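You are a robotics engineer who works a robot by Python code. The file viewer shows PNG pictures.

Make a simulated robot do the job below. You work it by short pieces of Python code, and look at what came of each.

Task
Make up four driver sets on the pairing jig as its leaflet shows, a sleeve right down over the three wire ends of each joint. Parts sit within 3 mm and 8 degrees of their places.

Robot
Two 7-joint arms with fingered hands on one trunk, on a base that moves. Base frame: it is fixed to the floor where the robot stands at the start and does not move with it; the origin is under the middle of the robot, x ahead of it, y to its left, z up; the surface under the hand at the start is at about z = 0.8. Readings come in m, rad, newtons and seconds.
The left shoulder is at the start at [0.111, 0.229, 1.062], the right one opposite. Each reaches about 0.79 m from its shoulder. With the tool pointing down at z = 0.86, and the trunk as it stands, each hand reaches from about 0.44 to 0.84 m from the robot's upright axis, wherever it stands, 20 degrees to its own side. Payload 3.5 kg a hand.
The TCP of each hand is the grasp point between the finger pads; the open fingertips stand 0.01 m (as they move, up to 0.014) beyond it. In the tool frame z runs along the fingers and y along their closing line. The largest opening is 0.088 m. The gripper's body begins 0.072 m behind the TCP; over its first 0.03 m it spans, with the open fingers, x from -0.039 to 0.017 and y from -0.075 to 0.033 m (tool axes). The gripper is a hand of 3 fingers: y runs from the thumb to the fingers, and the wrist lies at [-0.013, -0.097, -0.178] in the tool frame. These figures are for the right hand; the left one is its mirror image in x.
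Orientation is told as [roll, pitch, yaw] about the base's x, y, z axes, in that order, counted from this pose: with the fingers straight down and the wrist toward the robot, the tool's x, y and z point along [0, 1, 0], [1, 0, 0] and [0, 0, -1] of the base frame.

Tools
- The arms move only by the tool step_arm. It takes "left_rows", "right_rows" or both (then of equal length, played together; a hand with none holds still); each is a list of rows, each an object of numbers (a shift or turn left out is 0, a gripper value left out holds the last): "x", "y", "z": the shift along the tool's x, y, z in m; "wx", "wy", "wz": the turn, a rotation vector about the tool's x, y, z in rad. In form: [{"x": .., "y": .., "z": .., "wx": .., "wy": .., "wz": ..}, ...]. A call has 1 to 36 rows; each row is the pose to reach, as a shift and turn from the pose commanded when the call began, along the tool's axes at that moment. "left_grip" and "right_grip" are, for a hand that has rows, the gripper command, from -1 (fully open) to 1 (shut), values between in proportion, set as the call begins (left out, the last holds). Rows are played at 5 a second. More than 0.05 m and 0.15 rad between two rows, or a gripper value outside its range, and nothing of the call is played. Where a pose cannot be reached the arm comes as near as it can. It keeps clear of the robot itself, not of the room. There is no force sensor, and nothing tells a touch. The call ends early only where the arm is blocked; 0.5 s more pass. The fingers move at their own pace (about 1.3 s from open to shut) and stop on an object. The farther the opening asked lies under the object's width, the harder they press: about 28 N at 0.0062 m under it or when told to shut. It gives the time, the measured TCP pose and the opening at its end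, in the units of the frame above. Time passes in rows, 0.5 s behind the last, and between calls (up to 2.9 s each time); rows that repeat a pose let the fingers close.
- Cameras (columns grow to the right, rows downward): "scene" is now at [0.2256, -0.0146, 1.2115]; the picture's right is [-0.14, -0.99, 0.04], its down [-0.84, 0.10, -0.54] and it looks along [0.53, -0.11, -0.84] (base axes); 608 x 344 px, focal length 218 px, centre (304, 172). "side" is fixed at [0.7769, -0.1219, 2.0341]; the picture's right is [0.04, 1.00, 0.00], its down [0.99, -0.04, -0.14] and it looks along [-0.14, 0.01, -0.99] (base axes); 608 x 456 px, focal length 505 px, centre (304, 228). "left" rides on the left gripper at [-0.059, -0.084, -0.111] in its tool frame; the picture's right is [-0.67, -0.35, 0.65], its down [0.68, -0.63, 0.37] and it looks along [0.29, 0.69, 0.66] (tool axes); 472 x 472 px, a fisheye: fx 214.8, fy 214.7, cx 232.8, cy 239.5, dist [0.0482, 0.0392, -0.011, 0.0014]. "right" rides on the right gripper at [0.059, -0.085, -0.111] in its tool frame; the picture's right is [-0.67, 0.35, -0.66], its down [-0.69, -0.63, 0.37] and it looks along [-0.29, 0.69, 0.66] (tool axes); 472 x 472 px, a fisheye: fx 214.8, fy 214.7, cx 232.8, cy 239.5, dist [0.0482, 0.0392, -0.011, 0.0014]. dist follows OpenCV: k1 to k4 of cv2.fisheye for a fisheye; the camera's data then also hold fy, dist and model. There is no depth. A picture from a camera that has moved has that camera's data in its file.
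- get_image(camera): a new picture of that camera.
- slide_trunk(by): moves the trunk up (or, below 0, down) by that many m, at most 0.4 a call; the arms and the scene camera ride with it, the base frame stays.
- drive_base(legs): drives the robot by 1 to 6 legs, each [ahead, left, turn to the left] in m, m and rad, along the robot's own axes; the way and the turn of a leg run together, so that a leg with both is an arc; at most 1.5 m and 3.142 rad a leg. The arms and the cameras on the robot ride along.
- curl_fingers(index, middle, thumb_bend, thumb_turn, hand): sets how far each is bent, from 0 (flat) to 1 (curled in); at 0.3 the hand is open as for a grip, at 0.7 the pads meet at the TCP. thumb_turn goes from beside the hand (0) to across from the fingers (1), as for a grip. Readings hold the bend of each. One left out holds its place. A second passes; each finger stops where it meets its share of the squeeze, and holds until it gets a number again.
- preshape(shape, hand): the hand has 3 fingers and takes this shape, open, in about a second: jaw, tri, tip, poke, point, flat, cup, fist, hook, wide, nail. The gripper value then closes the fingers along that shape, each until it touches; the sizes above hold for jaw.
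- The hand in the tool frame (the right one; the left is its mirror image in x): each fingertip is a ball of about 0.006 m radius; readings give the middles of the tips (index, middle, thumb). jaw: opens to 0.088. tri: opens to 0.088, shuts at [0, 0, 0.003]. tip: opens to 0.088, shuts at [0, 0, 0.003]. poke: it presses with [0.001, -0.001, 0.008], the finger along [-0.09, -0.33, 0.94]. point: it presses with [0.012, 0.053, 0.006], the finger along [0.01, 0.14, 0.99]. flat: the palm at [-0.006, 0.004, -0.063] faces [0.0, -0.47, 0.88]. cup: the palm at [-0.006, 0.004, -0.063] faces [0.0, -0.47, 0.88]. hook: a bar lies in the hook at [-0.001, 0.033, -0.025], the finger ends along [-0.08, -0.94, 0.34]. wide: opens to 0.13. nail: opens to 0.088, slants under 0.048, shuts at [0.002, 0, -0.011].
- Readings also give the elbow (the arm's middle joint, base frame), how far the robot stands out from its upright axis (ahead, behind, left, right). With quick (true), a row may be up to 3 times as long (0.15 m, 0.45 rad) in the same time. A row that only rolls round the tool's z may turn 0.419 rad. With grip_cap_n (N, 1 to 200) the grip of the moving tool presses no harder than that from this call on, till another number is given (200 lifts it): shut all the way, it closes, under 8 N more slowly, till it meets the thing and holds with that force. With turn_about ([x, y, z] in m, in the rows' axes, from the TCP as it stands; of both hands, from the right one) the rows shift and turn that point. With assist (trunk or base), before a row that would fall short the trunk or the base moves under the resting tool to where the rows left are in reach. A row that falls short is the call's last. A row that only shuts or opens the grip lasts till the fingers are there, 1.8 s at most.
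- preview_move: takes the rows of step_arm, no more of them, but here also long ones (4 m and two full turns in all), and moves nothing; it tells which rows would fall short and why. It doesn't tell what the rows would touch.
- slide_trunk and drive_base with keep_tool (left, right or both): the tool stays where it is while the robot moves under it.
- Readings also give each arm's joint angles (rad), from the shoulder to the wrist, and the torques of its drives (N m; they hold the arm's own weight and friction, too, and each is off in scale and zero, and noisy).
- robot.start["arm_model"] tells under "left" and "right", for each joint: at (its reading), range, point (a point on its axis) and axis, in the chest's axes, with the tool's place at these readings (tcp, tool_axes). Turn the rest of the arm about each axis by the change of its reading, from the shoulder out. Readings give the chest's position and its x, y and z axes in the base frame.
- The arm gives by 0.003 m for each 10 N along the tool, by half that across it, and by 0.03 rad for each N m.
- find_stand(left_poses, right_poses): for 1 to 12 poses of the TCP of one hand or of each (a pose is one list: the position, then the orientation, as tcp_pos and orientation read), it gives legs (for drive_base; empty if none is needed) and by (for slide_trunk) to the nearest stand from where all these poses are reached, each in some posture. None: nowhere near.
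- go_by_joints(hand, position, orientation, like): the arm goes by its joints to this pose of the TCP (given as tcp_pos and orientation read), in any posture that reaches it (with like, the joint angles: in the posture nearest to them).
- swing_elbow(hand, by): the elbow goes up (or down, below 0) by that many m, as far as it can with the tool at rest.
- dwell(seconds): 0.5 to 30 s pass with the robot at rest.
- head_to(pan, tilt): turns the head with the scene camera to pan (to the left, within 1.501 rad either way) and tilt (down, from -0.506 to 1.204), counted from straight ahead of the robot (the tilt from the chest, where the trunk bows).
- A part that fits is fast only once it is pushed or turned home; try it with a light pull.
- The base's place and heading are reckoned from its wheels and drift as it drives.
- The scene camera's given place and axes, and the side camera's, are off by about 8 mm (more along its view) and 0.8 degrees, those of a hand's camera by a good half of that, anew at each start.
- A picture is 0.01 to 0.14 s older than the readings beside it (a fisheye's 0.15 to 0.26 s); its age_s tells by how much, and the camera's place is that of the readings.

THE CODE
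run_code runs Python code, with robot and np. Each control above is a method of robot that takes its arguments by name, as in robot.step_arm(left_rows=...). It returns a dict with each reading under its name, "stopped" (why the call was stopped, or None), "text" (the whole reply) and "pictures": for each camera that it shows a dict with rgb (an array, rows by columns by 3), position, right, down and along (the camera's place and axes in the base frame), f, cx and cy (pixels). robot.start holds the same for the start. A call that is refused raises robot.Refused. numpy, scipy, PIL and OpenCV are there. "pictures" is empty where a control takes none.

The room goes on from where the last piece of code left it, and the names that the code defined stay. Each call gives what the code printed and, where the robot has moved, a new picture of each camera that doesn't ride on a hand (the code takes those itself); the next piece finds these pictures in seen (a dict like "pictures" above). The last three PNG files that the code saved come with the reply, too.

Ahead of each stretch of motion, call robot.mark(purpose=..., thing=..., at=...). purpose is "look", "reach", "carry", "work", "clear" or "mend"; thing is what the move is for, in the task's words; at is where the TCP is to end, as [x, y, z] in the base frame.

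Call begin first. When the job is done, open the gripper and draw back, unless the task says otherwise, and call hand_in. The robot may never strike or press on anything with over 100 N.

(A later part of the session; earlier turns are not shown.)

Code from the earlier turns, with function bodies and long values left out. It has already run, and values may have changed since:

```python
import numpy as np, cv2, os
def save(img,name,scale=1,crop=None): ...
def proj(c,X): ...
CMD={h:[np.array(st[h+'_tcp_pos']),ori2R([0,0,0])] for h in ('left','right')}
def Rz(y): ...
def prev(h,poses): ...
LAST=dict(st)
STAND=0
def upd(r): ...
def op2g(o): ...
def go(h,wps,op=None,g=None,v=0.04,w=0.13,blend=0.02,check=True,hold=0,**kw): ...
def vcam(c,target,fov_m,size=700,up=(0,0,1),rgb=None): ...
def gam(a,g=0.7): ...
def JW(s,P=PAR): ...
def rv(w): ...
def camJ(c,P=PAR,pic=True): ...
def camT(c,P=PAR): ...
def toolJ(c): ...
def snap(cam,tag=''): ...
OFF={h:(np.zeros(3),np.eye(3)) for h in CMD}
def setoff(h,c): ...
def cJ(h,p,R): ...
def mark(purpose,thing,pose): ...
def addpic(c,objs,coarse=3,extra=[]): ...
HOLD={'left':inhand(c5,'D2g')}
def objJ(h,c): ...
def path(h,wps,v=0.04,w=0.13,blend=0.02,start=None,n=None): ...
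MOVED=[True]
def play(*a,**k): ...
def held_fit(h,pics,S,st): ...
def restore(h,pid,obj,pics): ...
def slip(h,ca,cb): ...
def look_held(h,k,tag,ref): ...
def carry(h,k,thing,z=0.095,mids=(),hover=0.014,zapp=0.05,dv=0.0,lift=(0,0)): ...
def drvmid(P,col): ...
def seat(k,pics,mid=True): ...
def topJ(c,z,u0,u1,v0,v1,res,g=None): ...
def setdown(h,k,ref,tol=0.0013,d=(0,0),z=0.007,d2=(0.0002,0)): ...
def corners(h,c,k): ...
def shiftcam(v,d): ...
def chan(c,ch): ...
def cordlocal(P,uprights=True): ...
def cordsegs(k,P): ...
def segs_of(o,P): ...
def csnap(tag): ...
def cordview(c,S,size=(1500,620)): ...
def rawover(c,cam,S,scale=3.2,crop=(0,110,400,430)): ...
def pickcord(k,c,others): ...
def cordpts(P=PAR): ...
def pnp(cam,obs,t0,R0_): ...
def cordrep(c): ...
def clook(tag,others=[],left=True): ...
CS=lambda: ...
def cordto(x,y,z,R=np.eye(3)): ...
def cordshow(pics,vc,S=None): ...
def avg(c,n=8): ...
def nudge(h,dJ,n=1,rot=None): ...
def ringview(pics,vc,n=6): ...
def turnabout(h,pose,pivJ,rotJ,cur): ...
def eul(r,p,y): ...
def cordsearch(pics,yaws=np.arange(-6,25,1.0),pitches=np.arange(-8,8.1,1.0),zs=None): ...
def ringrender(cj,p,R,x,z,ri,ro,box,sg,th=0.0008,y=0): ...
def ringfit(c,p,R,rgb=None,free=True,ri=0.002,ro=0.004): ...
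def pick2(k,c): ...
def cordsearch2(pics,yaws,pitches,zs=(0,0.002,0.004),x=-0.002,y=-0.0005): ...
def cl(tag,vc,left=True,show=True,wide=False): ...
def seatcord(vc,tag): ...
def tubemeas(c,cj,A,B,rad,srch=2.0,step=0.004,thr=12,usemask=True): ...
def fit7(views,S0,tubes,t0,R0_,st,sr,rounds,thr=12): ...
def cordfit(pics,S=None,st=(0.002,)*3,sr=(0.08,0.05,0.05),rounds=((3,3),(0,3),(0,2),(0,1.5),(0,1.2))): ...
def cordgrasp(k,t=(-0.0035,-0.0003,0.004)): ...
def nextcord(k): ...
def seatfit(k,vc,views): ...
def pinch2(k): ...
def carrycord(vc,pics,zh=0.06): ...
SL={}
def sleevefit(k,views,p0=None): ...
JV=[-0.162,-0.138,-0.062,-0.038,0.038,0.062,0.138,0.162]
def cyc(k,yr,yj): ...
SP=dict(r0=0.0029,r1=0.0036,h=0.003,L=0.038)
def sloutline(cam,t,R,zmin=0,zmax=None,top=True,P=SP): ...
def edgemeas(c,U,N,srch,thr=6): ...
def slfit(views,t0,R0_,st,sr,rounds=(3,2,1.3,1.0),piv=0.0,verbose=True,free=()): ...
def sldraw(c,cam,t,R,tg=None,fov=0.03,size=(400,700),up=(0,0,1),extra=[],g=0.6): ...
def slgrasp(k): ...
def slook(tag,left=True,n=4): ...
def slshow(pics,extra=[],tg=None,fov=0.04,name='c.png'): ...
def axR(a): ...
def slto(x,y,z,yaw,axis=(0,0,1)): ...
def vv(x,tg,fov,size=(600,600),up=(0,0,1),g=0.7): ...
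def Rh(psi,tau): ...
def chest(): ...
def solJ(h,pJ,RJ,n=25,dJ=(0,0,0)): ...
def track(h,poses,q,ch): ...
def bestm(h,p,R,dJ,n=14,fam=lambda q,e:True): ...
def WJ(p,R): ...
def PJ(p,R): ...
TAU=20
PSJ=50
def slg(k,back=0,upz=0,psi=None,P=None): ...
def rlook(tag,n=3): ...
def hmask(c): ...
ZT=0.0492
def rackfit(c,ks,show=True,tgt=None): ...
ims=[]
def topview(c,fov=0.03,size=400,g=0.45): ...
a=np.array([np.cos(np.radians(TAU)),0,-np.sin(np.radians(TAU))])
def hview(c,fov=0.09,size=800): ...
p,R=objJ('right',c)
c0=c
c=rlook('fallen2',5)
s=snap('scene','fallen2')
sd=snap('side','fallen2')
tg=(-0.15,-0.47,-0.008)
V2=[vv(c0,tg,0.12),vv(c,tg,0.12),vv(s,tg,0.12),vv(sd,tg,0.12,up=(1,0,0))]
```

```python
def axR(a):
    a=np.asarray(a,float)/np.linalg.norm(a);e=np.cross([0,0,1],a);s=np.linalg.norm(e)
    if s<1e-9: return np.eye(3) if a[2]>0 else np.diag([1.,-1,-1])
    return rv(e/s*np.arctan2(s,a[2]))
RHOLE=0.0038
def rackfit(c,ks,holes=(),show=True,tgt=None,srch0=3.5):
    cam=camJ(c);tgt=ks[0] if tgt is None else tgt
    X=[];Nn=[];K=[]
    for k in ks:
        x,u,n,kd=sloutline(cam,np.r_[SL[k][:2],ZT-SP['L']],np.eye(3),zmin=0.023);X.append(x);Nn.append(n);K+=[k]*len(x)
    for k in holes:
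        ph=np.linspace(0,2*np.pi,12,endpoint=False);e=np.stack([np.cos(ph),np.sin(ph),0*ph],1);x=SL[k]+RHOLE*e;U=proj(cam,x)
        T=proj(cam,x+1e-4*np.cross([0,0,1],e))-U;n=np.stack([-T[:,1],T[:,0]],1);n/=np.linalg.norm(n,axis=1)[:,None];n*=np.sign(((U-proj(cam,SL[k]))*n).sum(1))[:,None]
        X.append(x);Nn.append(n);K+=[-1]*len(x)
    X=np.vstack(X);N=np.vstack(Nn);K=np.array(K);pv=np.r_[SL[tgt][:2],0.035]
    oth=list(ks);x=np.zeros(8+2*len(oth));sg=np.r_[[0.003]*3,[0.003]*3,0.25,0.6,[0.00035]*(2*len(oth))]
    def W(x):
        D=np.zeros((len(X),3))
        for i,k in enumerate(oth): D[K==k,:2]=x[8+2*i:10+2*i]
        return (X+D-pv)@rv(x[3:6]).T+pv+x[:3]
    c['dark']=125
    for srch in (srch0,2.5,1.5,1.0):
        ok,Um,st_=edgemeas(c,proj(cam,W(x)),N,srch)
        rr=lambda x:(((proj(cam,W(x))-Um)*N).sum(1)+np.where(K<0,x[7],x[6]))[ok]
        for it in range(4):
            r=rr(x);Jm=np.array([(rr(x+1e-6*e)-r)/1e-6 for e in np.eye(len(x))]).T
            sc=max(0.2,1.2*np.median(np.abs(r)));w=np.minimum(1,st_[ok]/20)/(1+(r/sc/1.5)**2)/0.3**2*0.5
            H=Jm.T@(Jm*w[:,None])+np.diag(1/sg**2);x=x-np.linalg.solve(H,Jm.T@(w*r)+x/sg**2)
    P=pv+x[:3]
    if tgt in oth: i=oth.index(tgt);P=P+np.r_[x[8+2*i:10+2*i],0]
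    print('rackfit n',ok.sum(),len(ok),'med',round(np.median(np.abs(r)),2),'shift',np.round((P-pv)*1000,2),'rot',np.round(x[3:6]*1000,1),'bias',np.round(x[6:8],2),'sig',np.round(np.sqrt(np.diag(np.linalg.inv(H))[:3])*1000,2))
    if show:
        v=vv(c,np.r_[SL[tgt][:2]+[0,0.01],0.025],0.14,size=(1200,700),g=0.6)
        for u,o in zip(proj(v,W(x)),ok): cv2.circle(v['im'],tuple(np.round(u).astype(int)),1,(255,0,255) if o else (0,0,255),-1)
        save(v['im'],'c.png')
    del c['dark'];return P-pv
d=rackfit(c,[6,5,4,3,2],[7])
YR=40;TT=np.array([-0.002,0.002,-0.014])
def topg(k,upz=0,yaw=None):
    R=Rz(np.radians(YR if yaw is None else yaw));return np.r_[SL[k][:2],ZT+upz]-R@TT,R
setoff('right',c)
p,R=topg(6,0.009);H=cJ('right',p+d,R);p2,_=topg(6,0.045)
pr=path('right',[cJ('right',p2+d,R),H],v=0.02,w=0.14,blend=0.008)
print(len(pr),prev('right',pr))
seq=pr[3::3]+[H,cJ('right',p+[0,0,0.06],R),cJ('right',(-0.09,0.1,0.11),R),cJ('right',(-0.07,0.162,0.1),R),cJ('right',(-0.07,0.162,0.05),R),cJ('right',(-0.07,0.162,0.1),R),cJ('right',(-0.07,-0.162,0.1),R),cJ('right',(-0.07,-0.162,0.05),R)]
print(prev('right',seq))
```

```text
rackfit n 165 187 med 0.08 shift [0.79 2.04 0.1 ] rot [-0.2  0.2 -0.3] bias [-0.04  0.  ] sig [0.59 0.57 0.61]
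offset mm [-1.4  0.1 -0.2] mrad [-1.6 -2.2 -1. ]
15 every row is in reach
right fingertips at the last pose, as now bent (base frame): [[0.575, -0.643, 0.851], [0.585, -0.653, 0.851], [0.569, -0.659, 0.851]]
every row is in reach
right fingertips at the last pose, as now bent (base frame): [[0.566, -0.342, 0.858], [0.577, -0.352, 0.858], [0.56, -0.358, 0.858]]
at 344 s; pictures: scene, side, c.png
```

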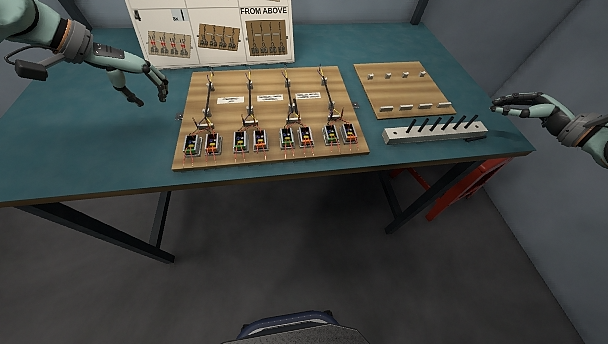

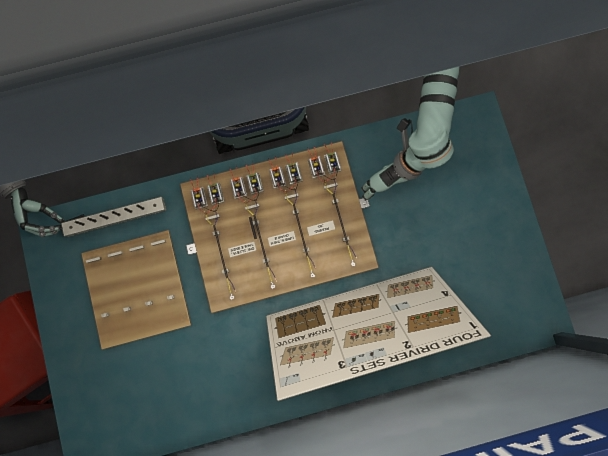

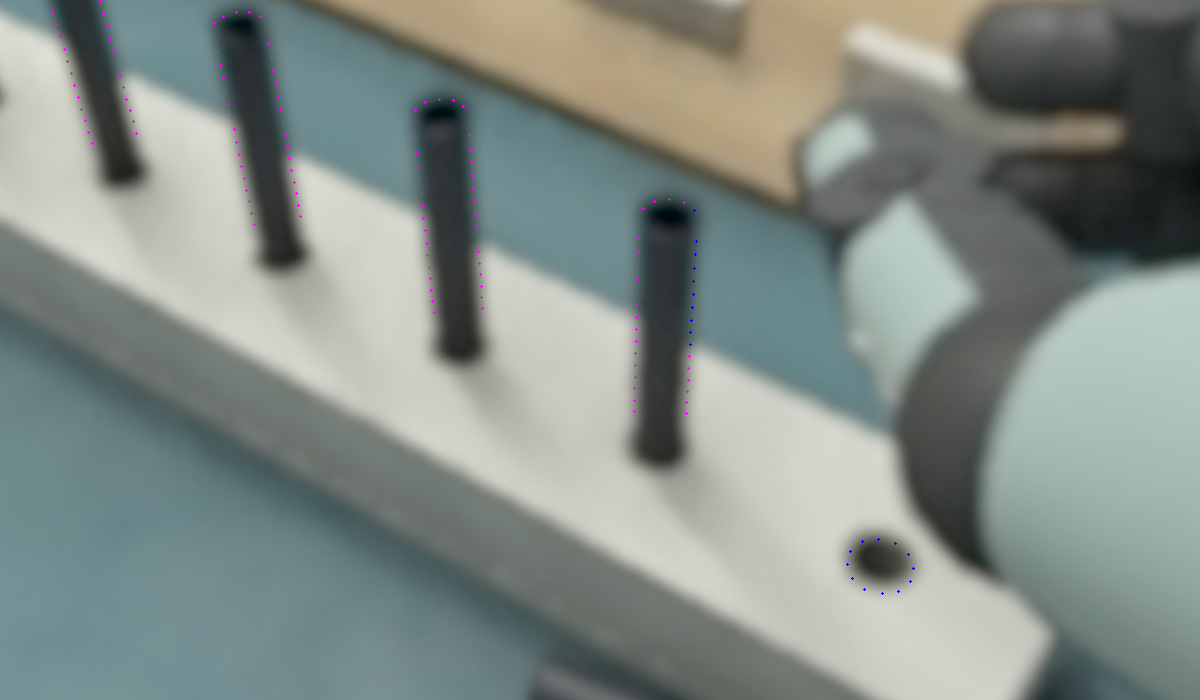

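```python
mark('reach','sleeve',H)
r=play({'right':pr},{'right':op2g(0.02)},grip_cap_n=3)
c=rlook('r6 hover',4);hmask(c);d=rackfit(c,[6,5,4,3,2],[7]);print(LAST['right_joint angles'],LAST['right_elbow'],LAST['right_fingertips'],LAST['right_bend'])
def rackT(c,k,d):
    tp,tR=toolJ(c);top=np.r_[SL[k][:2],ZT]+d;a=tR.T@[0,0,1.0];t=tR.T@(top-tp)
    print('top in tool',np.round(t*1000,1),'axis',np.round(a,3));return t,a
rackT(c,6,d)
save(np.clip(c['avg'],0,255).astype(np.uint8),'b.png')
```

```text
right t 347.5 tcp [ 0.5753 -0.6527  0.8556] ori [-0.001  0.001  0.917] err mm [ 2.7 -0.2  1.3] rot mrad [0. 2. 3.] open 0.0194
rackfit n 161 187 med 0.08 shift [ 1.04  1.26 -0.11] rot [-1.5 -0.3  2.4] bias [0.03 0.1 ] sig [0.28 0.15 0.29]
[0.59, 1.297, 0.096, 1.408, 2.145, -1.656, -0.19] [0.2451, -0.7671, 0.9561] [[0.0049, 0.0161, 0.0028], [-0.0081, 0.016, 0.0035], [-0.0001, -0.0158, 0.0029]] [0.61, 0.61, 0.61, 1.0]
top in tool [-2.2  0.8 -4.1] axis [ 0.001  0.002 -1.   ]
at 348 s; pictures: scene, side, c.png, b.png
```

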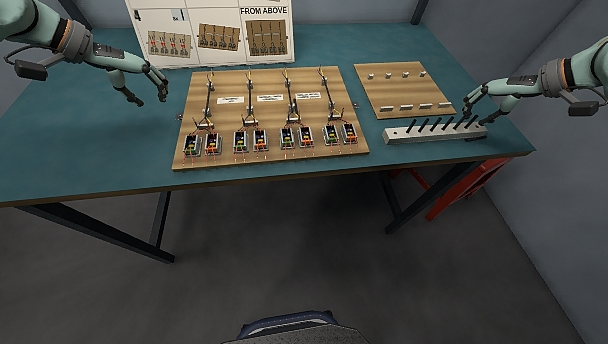

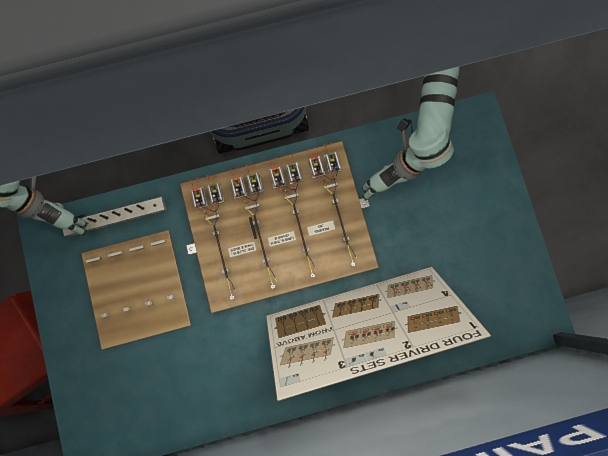

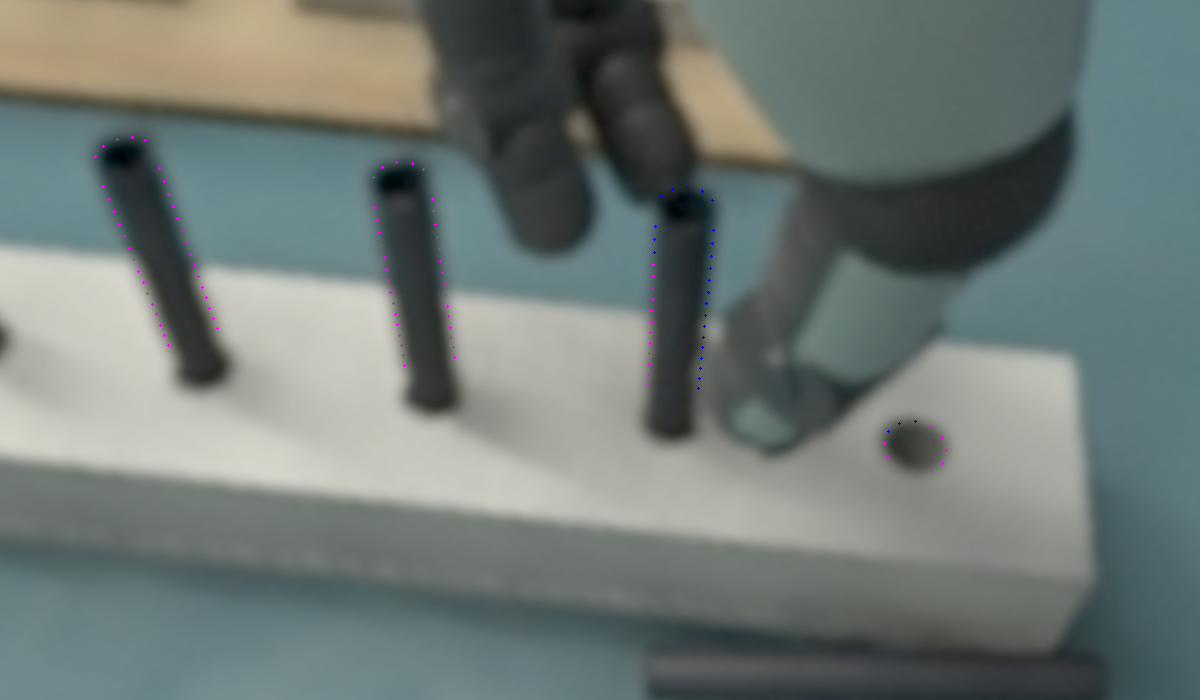

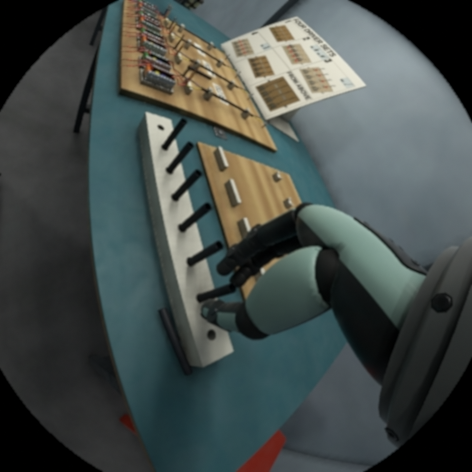

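```python
setoff('right',c);p,R=topg(6);G=cJ('right',p+d,R);mark('reach','sleeve',G)
go('right',[G],v=0.006)
def curl(**k):
    r=upd(robot.curl_fingers(hand='right',**k));MOVED[0]=True;print(r['text'][:300] if r.get('stopped') else '',r['t'],LAST['right_fingertips'],LAST['right_bend'],LAST['right_opening']);return r
r=curl(index=0.695,middle=0.70,thumb_bend=0.715)
c=rlook('r6 shut',4);print(LAST['right_fingertips'],LAST['right_bend'],LAST['right_opening'])
hmask(c);d=rackfit(c,[6,5,4,3,2],[7]);rackT(c,6,d)
print(r['text'])
```

```text
offset mm [-2.3 -0.3 -1. ] mrad [-4.2 -1.8 -2.5]
right t 348.8 tcp [ 0.5745 -0.6534  0.8458] ori [0.001 0.001 0.917] err mm [2.5 0.2 1.4] rot mrad [4. 3. 4.] open 0.0194
 350.1 [[0.0048, 0.0131, 0.0032], [-0.0103, 0.0132, 0.0026], [-0.0009, -0.0149, 0.0029]] [0.64, 0.63, 0.63, 1.0] 0.0133
[[0.0051, 0.0109, 0.0032], [-0.01, 0.012, 0.0034], [-0.0001, -0.0132, 0.0029]] [0.65, 0.65, 0.64, 1.0] 0.0104
rackfit n 144 187 med 0.08 shift [ 1.07  1.29 -0.33] rot [-0.7  0.1  1.1] bias [ 0.03 -0.04] sig [0.41 0.24 0.38]
top in tool [ -2.2   1.7 -12.7] axis [ 0.001  0.001 -1.   ]
t: 350.1
left_tcp_pos: [0.5257, 0.0617, 0.871]
left_orientation: [-0.007, 0.005, -1.0]
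left_opening: 0.0294
left_shape: jaw
left_bend: [0.57, 0.57, 0.56, 1.0]
left_fingertips: [[-0.0051, 0.0215, 0.003], [0.0087, 0.0196, 0.0034], [-0.0004, -0.0212, 0.0021]]
left_joint angles: [1.707, 1.127, -1.363, 1.178, 2.569, -1.279, -0.585]
left_joint torques: [15.19, 5.35, 5.21, -0.7, 0.2, 0.16, -0.02]
left_elbow: [0.1971, 0.178, 1.065]
right_tcp_pos: [0.5745, -0.6534, 0.8459]
right_orientation: [0.001, 0.001, 0.917]
right_opening: 0.0133
right_shape: fingers
right_bend: [0.64, 0.63, 0.63, 1.0]
right_fingertips: [[0.0048, 0.0131, 0.0032], [-0.0103, 0.0132, 0.0026], [-0.0009, -0.0149, 0.0029]]
right_joint angles: [0.576, 1.283, 0.099, 1.408, 2.129, -1.642, -0.206]
right_joint torques: [9.96, 16.36, 6.38, 1.73, 0.22, 0.26, 0.03]
right_elbow: [0.2451, -0.7643, 0.9534]
trunk travel left (down, up): [-0.123, 0.332]
robot x, y, heading: [-0.0614, -0.3037, 0.217]
stands out: [0.693, 0.258, 0.483, 0.61]
chest position: [-0.0047, -0.2921, 1.0348]
chest axes: [[0.9338, 0.2079, -0.2913], [-0.2171, 0.9761, 0.0007], [0.2845, 0.0626, 0.9566]]
head pan, tilt: [-0.147, 0.712]
at 351 s; pictures: scene, side, c.png
```

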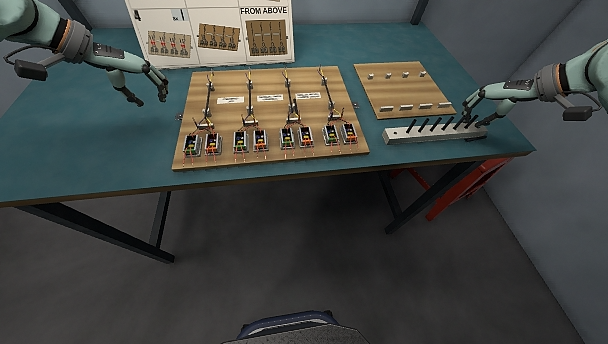

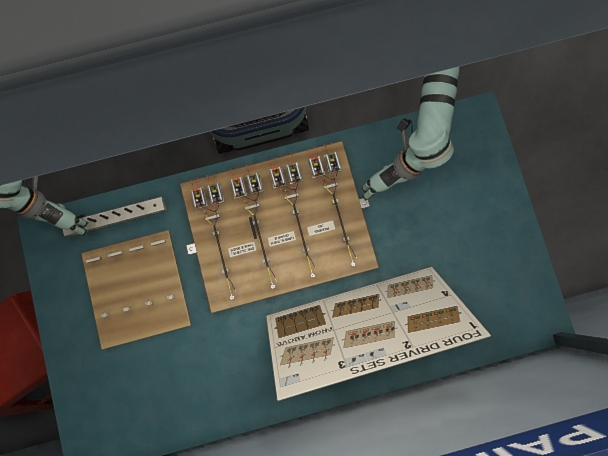

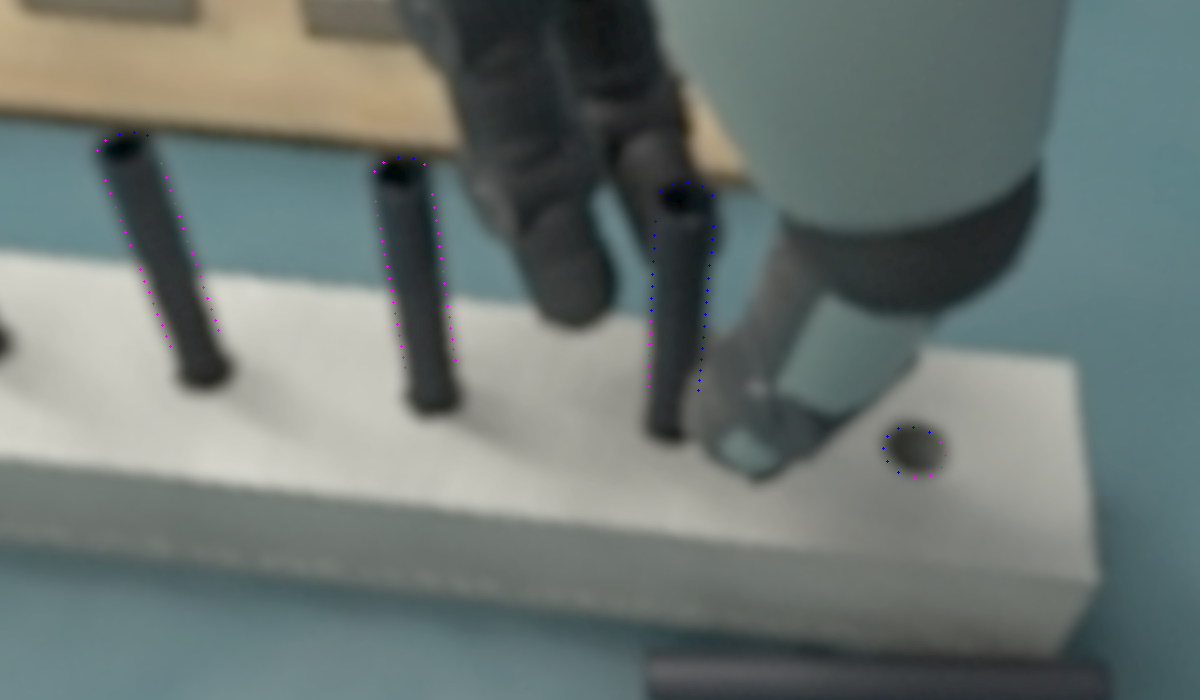

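```python
for i in range(5):
    upd(robot.dwell(seconds=0.7));print(LAST['t'],LAST['right_fingertips'],LAST['right_bend'],LAST['right_opening'])
c=rlook('r6 shut',4)
hmask(c);d=rackfit(c,[6,5,4,3,2],[7]);rackT(c,6,d)
```

```text
351.3 [[0.0048, 0.0102, 0.0023], [-0.0098, 0.0098, 0.0034], [0.0002, -0.0115, 0.0025]] [0.66, 0.66, 0.65, 1.0] 0.007
352.0 [[0.0046, 0.0082, 0.0036], [-0.01, 0.0078, 0.0033], [0.0004, -0.0103, 0.003]] [0.68, 0.68, 0.67, 1.0] 0.0036
352.7 [[0.004, 0.0073, 0.0042], [-0.0094, 0.0067, 0.003], [0.0015, -0.0082, 0.0031]] [0.68, 0.69, 0.69, 1.0] 0.0008
353.4 [[0.0051, 0.0076, 0.0032], [-0.0094, 0.0068, 0.0038], [0.0003, -0.0065, 0.0021]] [0.69, 0.68, 0.7, 1.0] 0.0
354.1 [[0.0041, 0.0071, 0.0029], [-0.0094, 0.0068, 0.0038], [0.0003, -0.0065, 0.0021]] [0.69, 0.69, 0.69, 1.0] 0.0
rackfit n 142 187 med 0.09 shift [ 1.1   1.57 -0.42] rot [0.1 0.  0.6] bias [0.04 0.11] sig [0.42 0.25 0.4 ]
top in tool [ -2.    1.9 -12.6] axis [ 0.001  0.002 -1.   ]
at 354 s; pictures: scene, side, c.png
```

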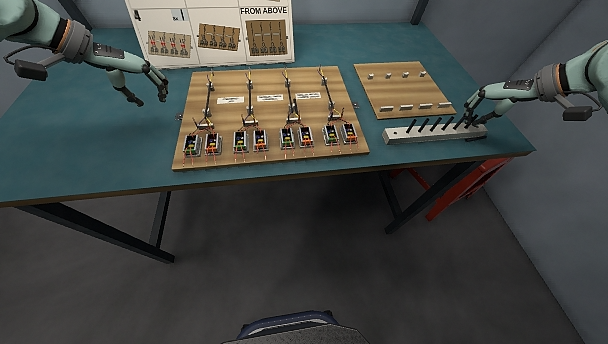

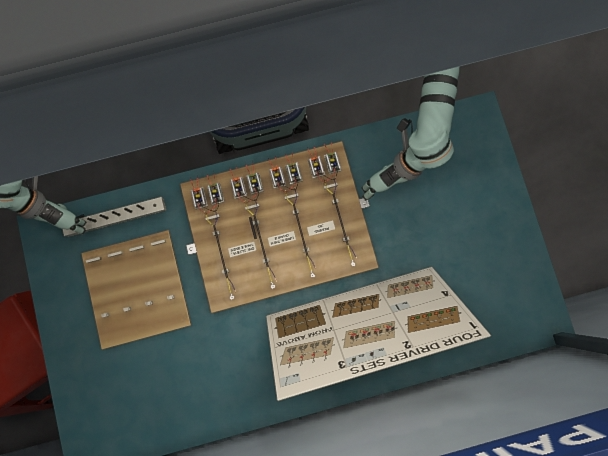

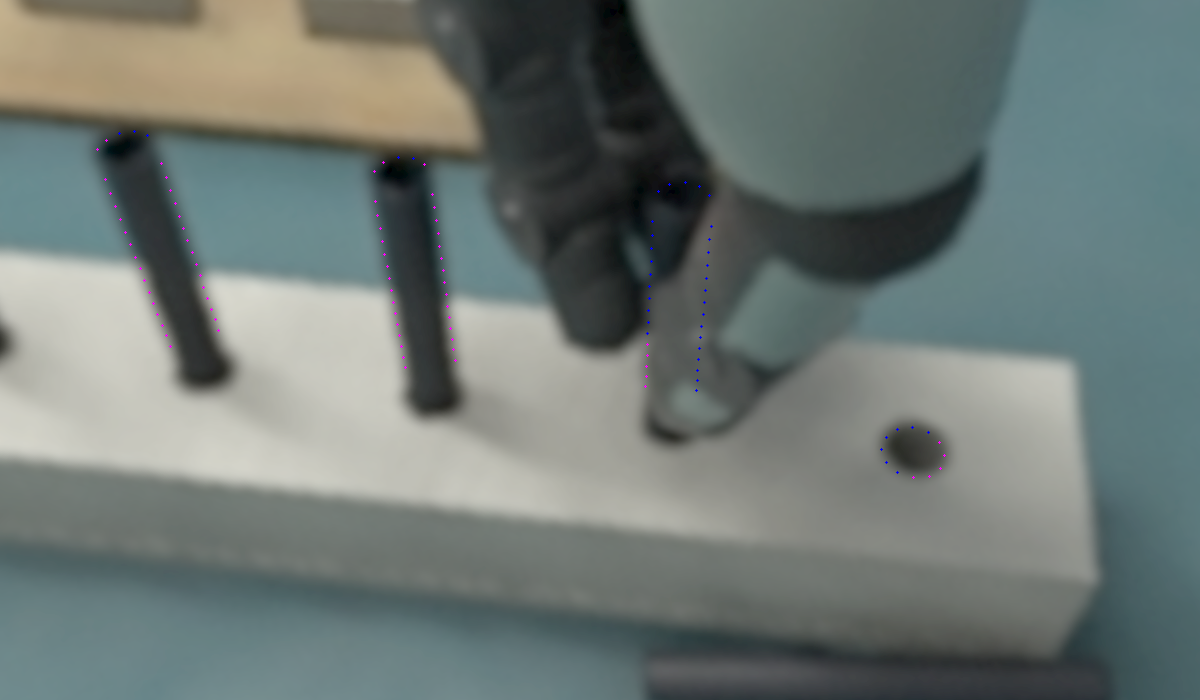

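```python
mark('carry','sleeve to its joint',cJ('right',(-0.07,0.162,0.1),Rz(np.radians(YR))))
HOLD['right']=(np.array([-0.002,0.0028,-0.0126+0.055]),axR([0,0,-1]))
def tview(c,fov=0.05,size=(500,800),g=0.5,draw=True):
    ct=camT(c);v=vcam(ct,[-0.002,0.002,0.016],fov,size,up=(0,0,-1),rgb=c['avg']);im=np.ascontiguousarray(gam(np.clip(v['rgb'],0,255).astype(np.uint8),g))
    if draw:
        for u in proj(v,sloutline(ct,*HOLD['right'])[0]): cv2.circle(im,tuple(np.round(u).astype(int)),1,(255,0,255),-1)
    return im
ims=[tview(c)]
go('right',[nudge('right',(0,0,0.013))],v=0.008)
c=rlook('r6 13',4);print(LAST['t'],LAST['right_fingertips'],LAST['right_bend'],LAST['right_opening']);ims.append(tview(c))
upd(robot.dwell(seconds=2));c=rlook('r6 13',4);print(LAST['t'],LAST['right_fingertips'],LAST['right_bend'],LAST['right_opening']);ims.append(tview(c))
save(np.hstack(ims),'c.png')
```

```text
right t 354.9 tcp [ 0.5738 -0.6536  0.8573] ori [ 0.001 -0.001  0.917] err mm [ 1.8  0.  -0.1] rot mrad [6. 2. 4.] open 0.0
355.4 [[0.0041, 0.0071, 0.0029], [-0.0094, 0.0068, 0.0038], [0.0003, -0.0065, 0.0021]] [0.69, 0.69, 0.69, 1.0] 0.0
357.4 [[0.0041, 0.0071, 0.0029], [-0.0094, 0.0068, 0.0038], [0.0003, -0.0065, 0.0021]] [0.69, 0.69, 0.69, 1.0] 0.0
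at 357 s; pictures: scene, side, c.png
```

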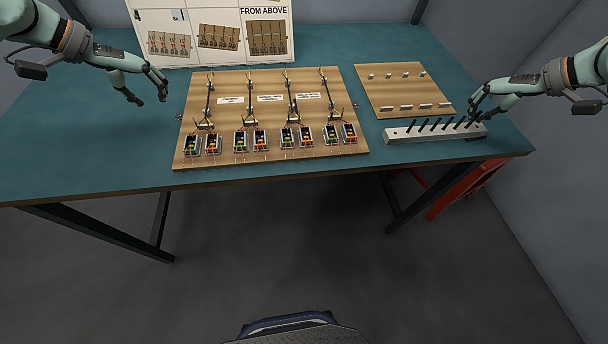

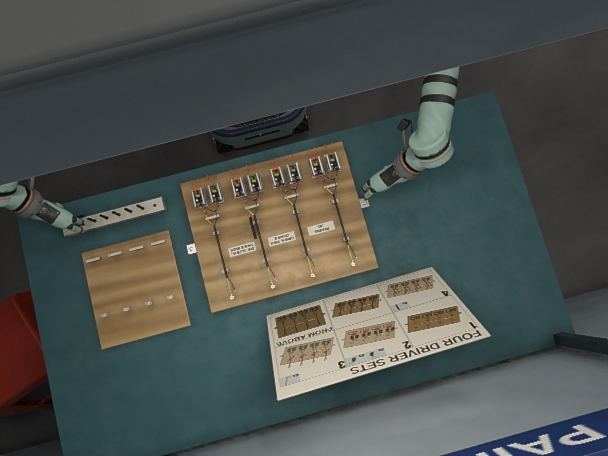

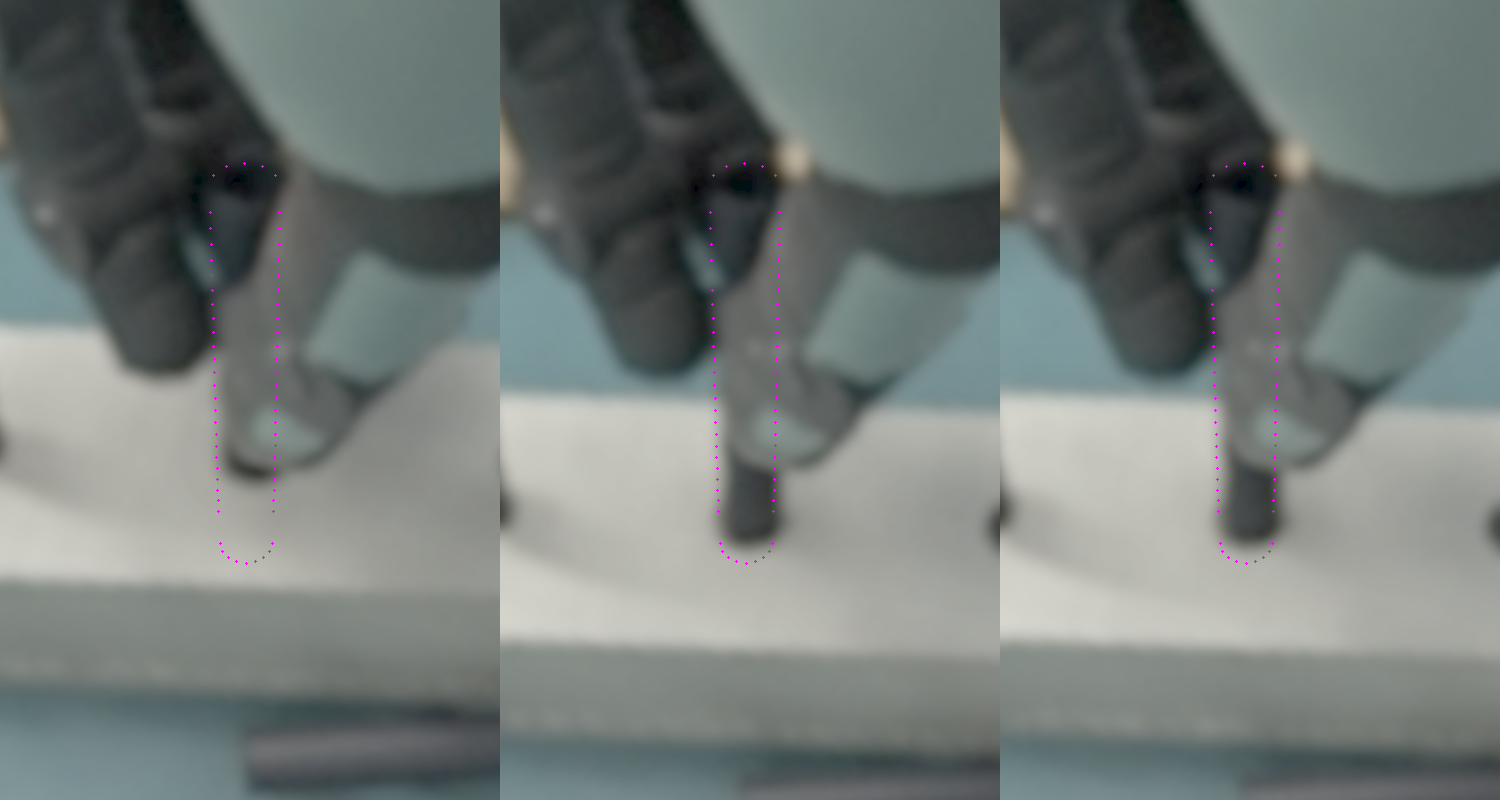

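```python
go('right',[nudge('right',(0,0,0.018))],v=0.008)
c=rlook('r6 up',4);print(LAST['t'],LAST['right_fingertips'],LAST['right_bend'],LAST['right_opening']);ims=[tview(c)]
upd(robot.dwell(seconds=1.5));c=rlook('r6 up',4);print(LAST['t'],LAST['right_fingertips'],LAST['right_bend'],LAST['right_opening']);ims.append(tview(c))
s=snap('scene','r6 up');addpic(s,['jig'],2);s['avg']=avg(s,4);p,R=objJ('right',c)
ims.append(sldraw(s,camJ(s),p,R,tg=p+[0,0,0.025],fov=0.06,size=(500,800)))
save(np.hstack(ims),'c.png')
```

```text
right t 358.5 tcp [ 0.5742 -0.6547  0.876 ] ori [ 0.001 -0.001  0.917] err mm [ 2.2 -1.1  0.6] rot mrad [6. 2. 4.] open 0.0
359.0 [[0.0041, 0.0071, 0.0029], [-0.0094, 0.0068, 0.0038], [0.0003, -0.0065, 0.0021]] [0.69, 0.69, 0.69, 1.0] 0.0
360.5 [[0.0041, 0.0071, 0.0029], [-0.0094, 0.0068, 0.0038], [0.0003, -0.0065, 0.0021]] [0.69, 0.69, 0.69, 1.0] 0.0
302 r6 up {'jig': (178, 0.07)} [ 0.09 -0.1   0.27 -0.56  0.59 -0.49]
frame diff 0.7954327
at 361 s; pictures: scene, side, c.png
```

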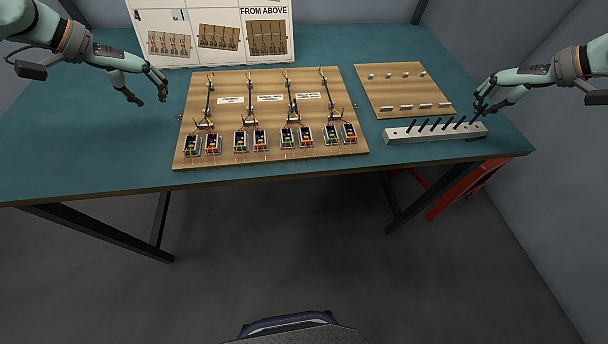

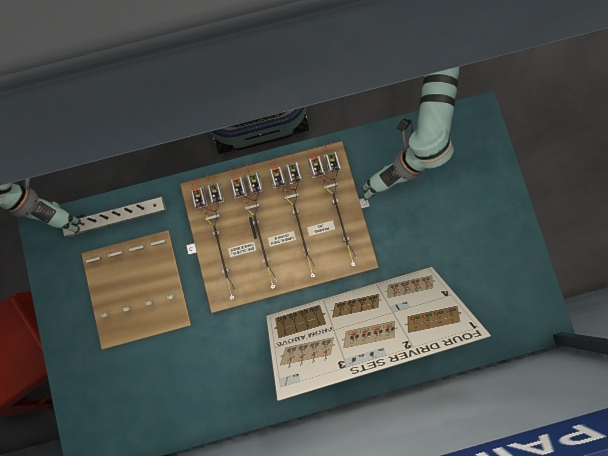

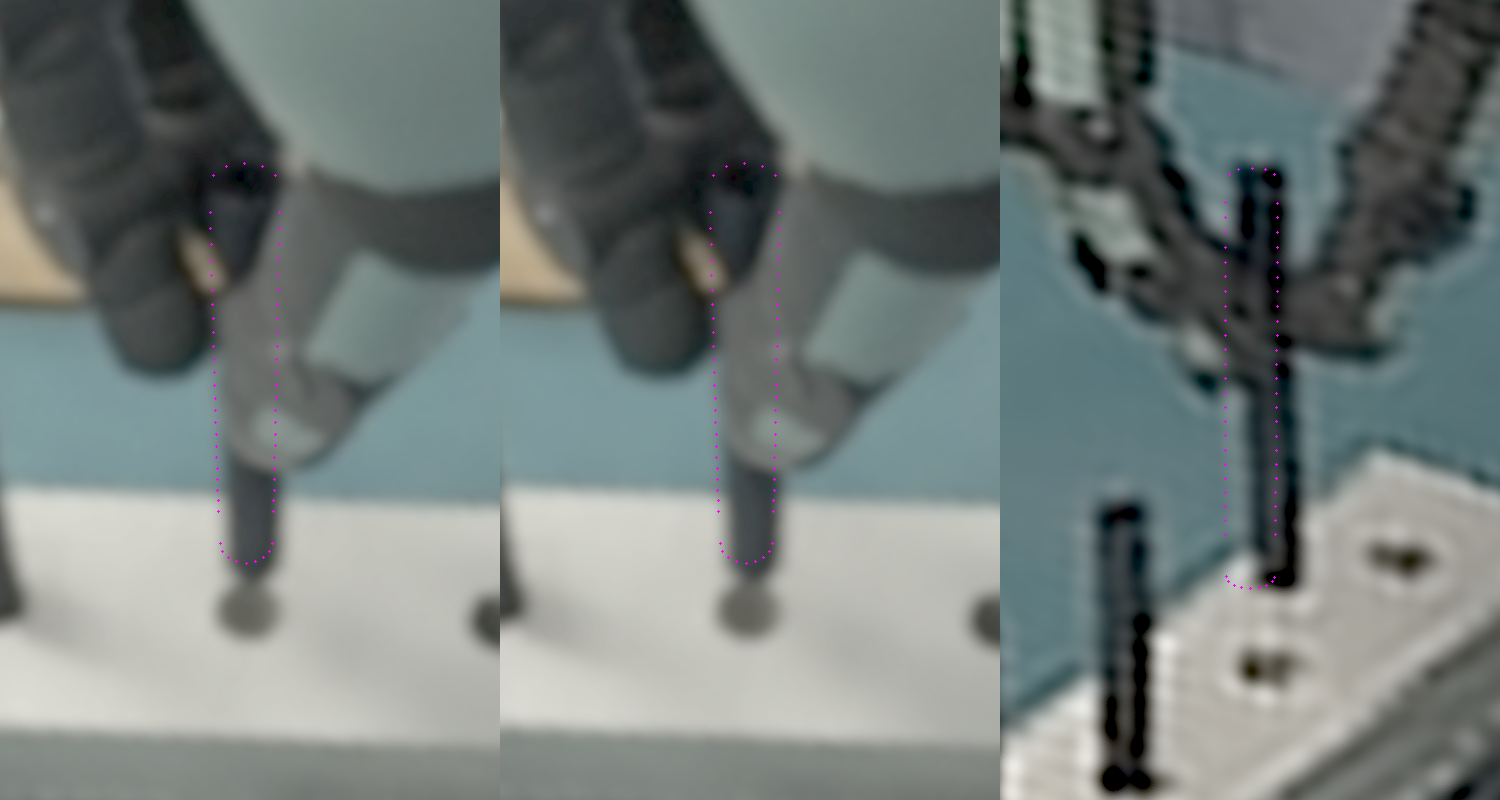

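```python
def infit(c,st=(0.0004,0.0004,0.0004),sr=(0.06,0.06)):
    c['dark']=115;c.pop('_valid',None)
    t,R=slfit([(c,camT(c),dict(zmax=0.0125))],*HOLD['right'],st,sr,piv=0.039,rounds=(3.5,2.5,1.5,1.0));HOLD['right']=(t,R);print('mouth in tool',np.round(t*1000,2),'axis',np.round(R[:,2],3))
infit(c);save(tview(c),'b.png')
YJ=40;UJ=-0.0702
def carryto(j,z=0.056,via=None):
    E=slto(UJ,JV[j],z,YJ);Rj,tj=JW(STAND);m=Rj.T@(CMD['right'][0]-OFF['right'][0]-tj)
    W=[slto(m[0]+0.008,m[1]+0.004,0.062,YR),slto(-0.095,(m[1]+JV[j])/2,0.072,YJ),slto(UJ-0.012,JV[j]-0.02,0.068,YJ),E]
    mark('carry','sleeve to joint %d'%(8-j),E);return path('right',W,v=0.035,blend=0.012)
pr=carryto(7);Rj,tj=JW(STAND)
print([tuple(np.round(Rj.T@(p+R@HOLD['right'][0]-tj)*1000).astype(int).tolist()) for p,R in pr]);print(prev('right',pr))
```

```text
slfit n [[8, 9, 0]] med 0.08 dx [ -0.1   0.1  -0.   58.2 -17.8] bias [0.1] sig mouth [0.25 0.32 0.41] {}
mouth in tool [-1.38  0.39 42.37] axis [-0.018  0.058 -0.998]
[(-125, -457, 40), (-120, -442, 61), (-118, -408, 63), (-115, -375, 64), (-112, -341, 65), (-110, -307, 66), (-107, -273, 67), (-104, -240, 68), (-102, -206, 69), (-99, -172, 70), (-97, -138, 71), (-95, -104, 70), (-94, -71, 70), (-92, -37, 69), (-91, -3, 69), (-89, 31, 69), (-88, 65, 68), (-86, 99, 68), (-85, 133, 67), (-77, 154, 60), (-73, 162, 55)]
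every row is in reach
right fingertips at the last pose, as now bent (base frame): [[0.492, -0.029, 0.907], [0.502, -0.037, 0.906], [0.487, -0.042, 0.907]]
at 361 s; pictures: scene, side, b.png
```

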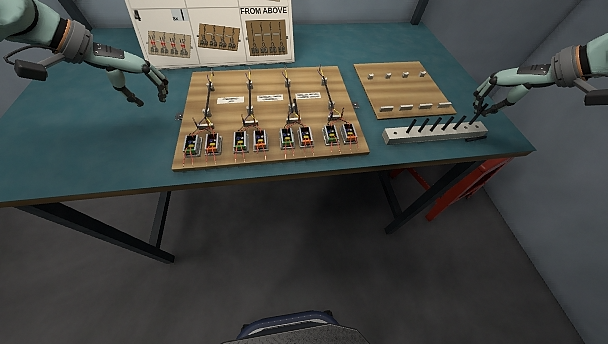

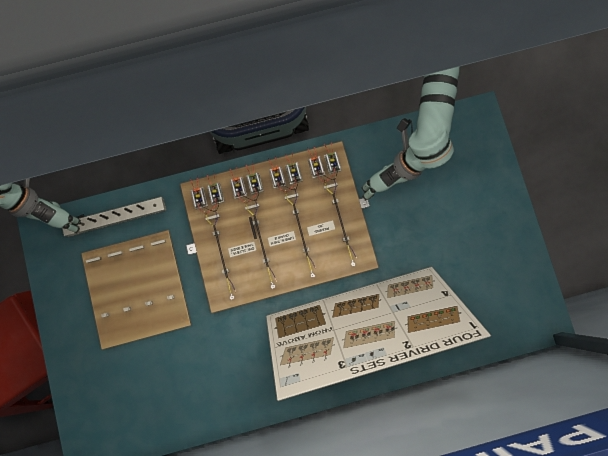

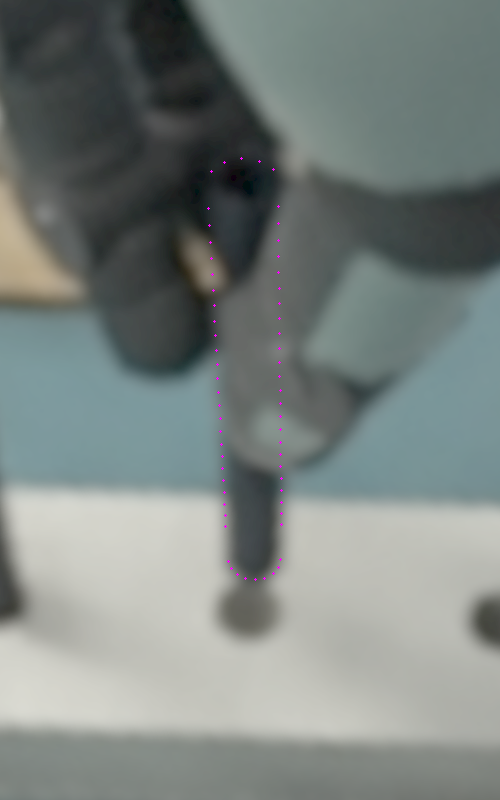

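```python
r=play({'right':pr})
def tipsJ(j):
    v=JV[j];return [(-0.0709,v-0.00112,0.0455),(-0.0709,v+0.00112,0.0455),(-0.069,v,0.0476)]
pics=slook('s6a');p,R=objJ('right',pics[0]);print(np.round(p*1000,1),np.round(R[:,2],3))
slshow(pics,extra=tipsJ(7),fov=0.04,tg=np.array([-0.07,JV[7],0.052]))
save(np.clip(pics[2]['avg'],0,255).astype(np.uint8),'b.png')
```

```text
right t 365.9 tcp [ 0.4895 -0.0368  0.9109] ori [-0.023 -0.059  0.916] err mm [-0.6 -0.3  3.4] rot mrad [ 2. -3.  2.] open 0.0
303 s6a {'jig': (162, 0.12)} [ 0.01 -0.33 -0.36  0.25  0.55  0.4 ]
offset mm [ 0.5  0.6 -3.3] mrad [-3.3  2.4 -3.3]
304 s6a {'jig': (115, 0.11)} [ 0.31  0.01  0.01 -0.29  0.76 -0.42]
305 s6a {'jig': (141, 0.1)} [-0.59 -0.9  -0.24  1.15  1.25  0.96]
[[0.0041, 0.0071, 0.0029], [-0.0094, 0.0068, 0.0038], [0.0009, -0.0059, 0.0023]] 0.0 [-76.7 161.6 100.5]
[-73.  161.7  58.3] [-0.004  0.002  1.   ]
at 366 s; pictures: scene, side, c.png, b.png
```

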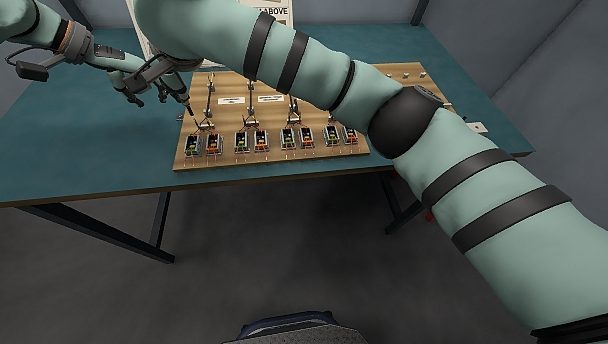

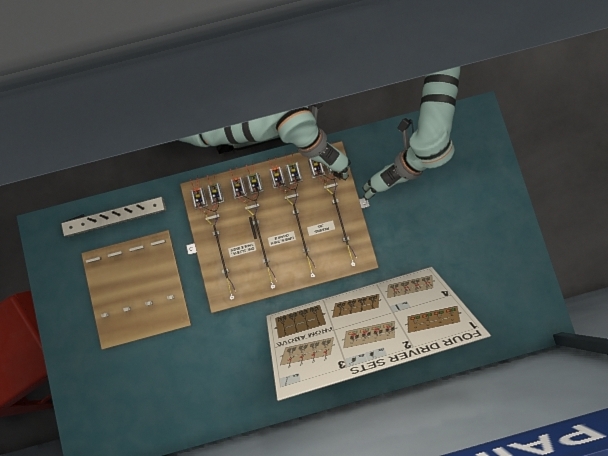

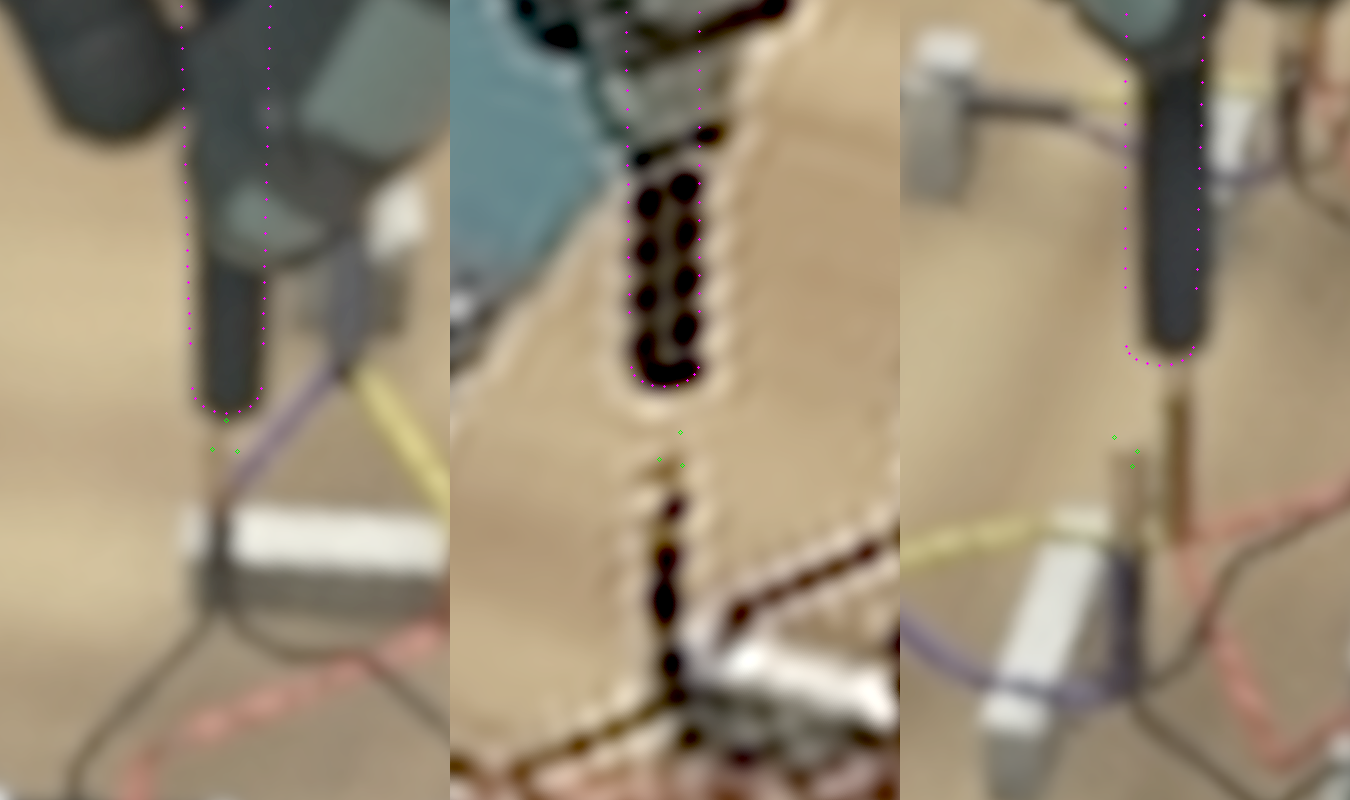

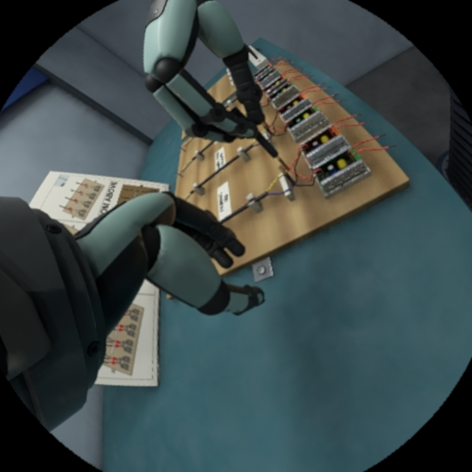

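```python
for x in (pics[0],pics[2]): x['avg']=avg(x,10);x.pop('_G',None)
def refit(pics,st=(0.0005,0.0005,0.0005),sr=(0.04,0.04),left=True,zl=0.026):
    c,s,l=pics;c['dark']=115;l['dark']=115;c.pop('_valid',None);c.pop('_G',None);l.pop('_G',None);p,R=objJ('right',c)
    vs=[(c,camJ(c),dict(zmax=0.0125))]+([(l,camJ(l),dict(zmax=zl))] if left else [])
    t,Rr=slfit(vs,p,R,st,sr,piv=0.039,rounds=(3,2,1.3,1.0));tp,tR=toolJ(c);HOLD['right']=(tR.T@(t-tp),tR.T@Rr)
    print('mouth J',np.round(t*1000,2),'axis',np.round(Rr[:,2],3),'in tool',np.round(HOLD['right'][0]*1000,2));return t,Rr
t,Rr=refit(pics)
def wview(x,j,fov=0.02,size=(400,900),zc=0.037,lines=True,sharp=1.0):
    v=vcam(camJ(x),np.array([-0.0702,JV[j],zc]),fov,size,up=(0,0,1),rgb=x['avg']);im=v['rgb'].astype(np.float32)
    im=im+sharp*(im-cv2.GaussianBlur(im,(0,0),22));im=np.ascontiguousarray(np.clip((im-im.mean())*1.5+140,0,255).astype(np.uint8))
    if lines:
        for k,tp in enumerate(tipsJ(j)):
            for z in (tp[2],tp[2]-0.015,0.0145): cv2.circle(im,tuple(np.round(proj(v,np.array([tp[0],tp[1],z]))).astype(int)),3,[(255,0,0),(0,0,255),(0,200,0)][k],1)
        for u in proj(v,sloutline(camJ(x),*objJ('right',pics[0]))[0]): cv2.circle(im,tuple(np.round(u).astype(int)),1,(255,0,255),-1)
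    return im
save(np.hstack([wview(pics[0],7),wview(pics[0],6),wview(pics[2],7),wview(pics[2],6)]),'c.png')
```

```text
frame diff 2.6345923
frame diff 0.925427
slfit n [[8, 9, 0], [20, 9, 0]] med 0.06 dx [  0.1   0.5   0.6  22.8 -10.4] bias [0.  0.1] sig mouth [0.13 0.12 0.18] {}
mouth J [-74.39 161.17  58.89] axis [0.02  0.009 1.   ] in tool [-0.89 -0.96 41.7 ]
at 366 s; pictures: c.png
```

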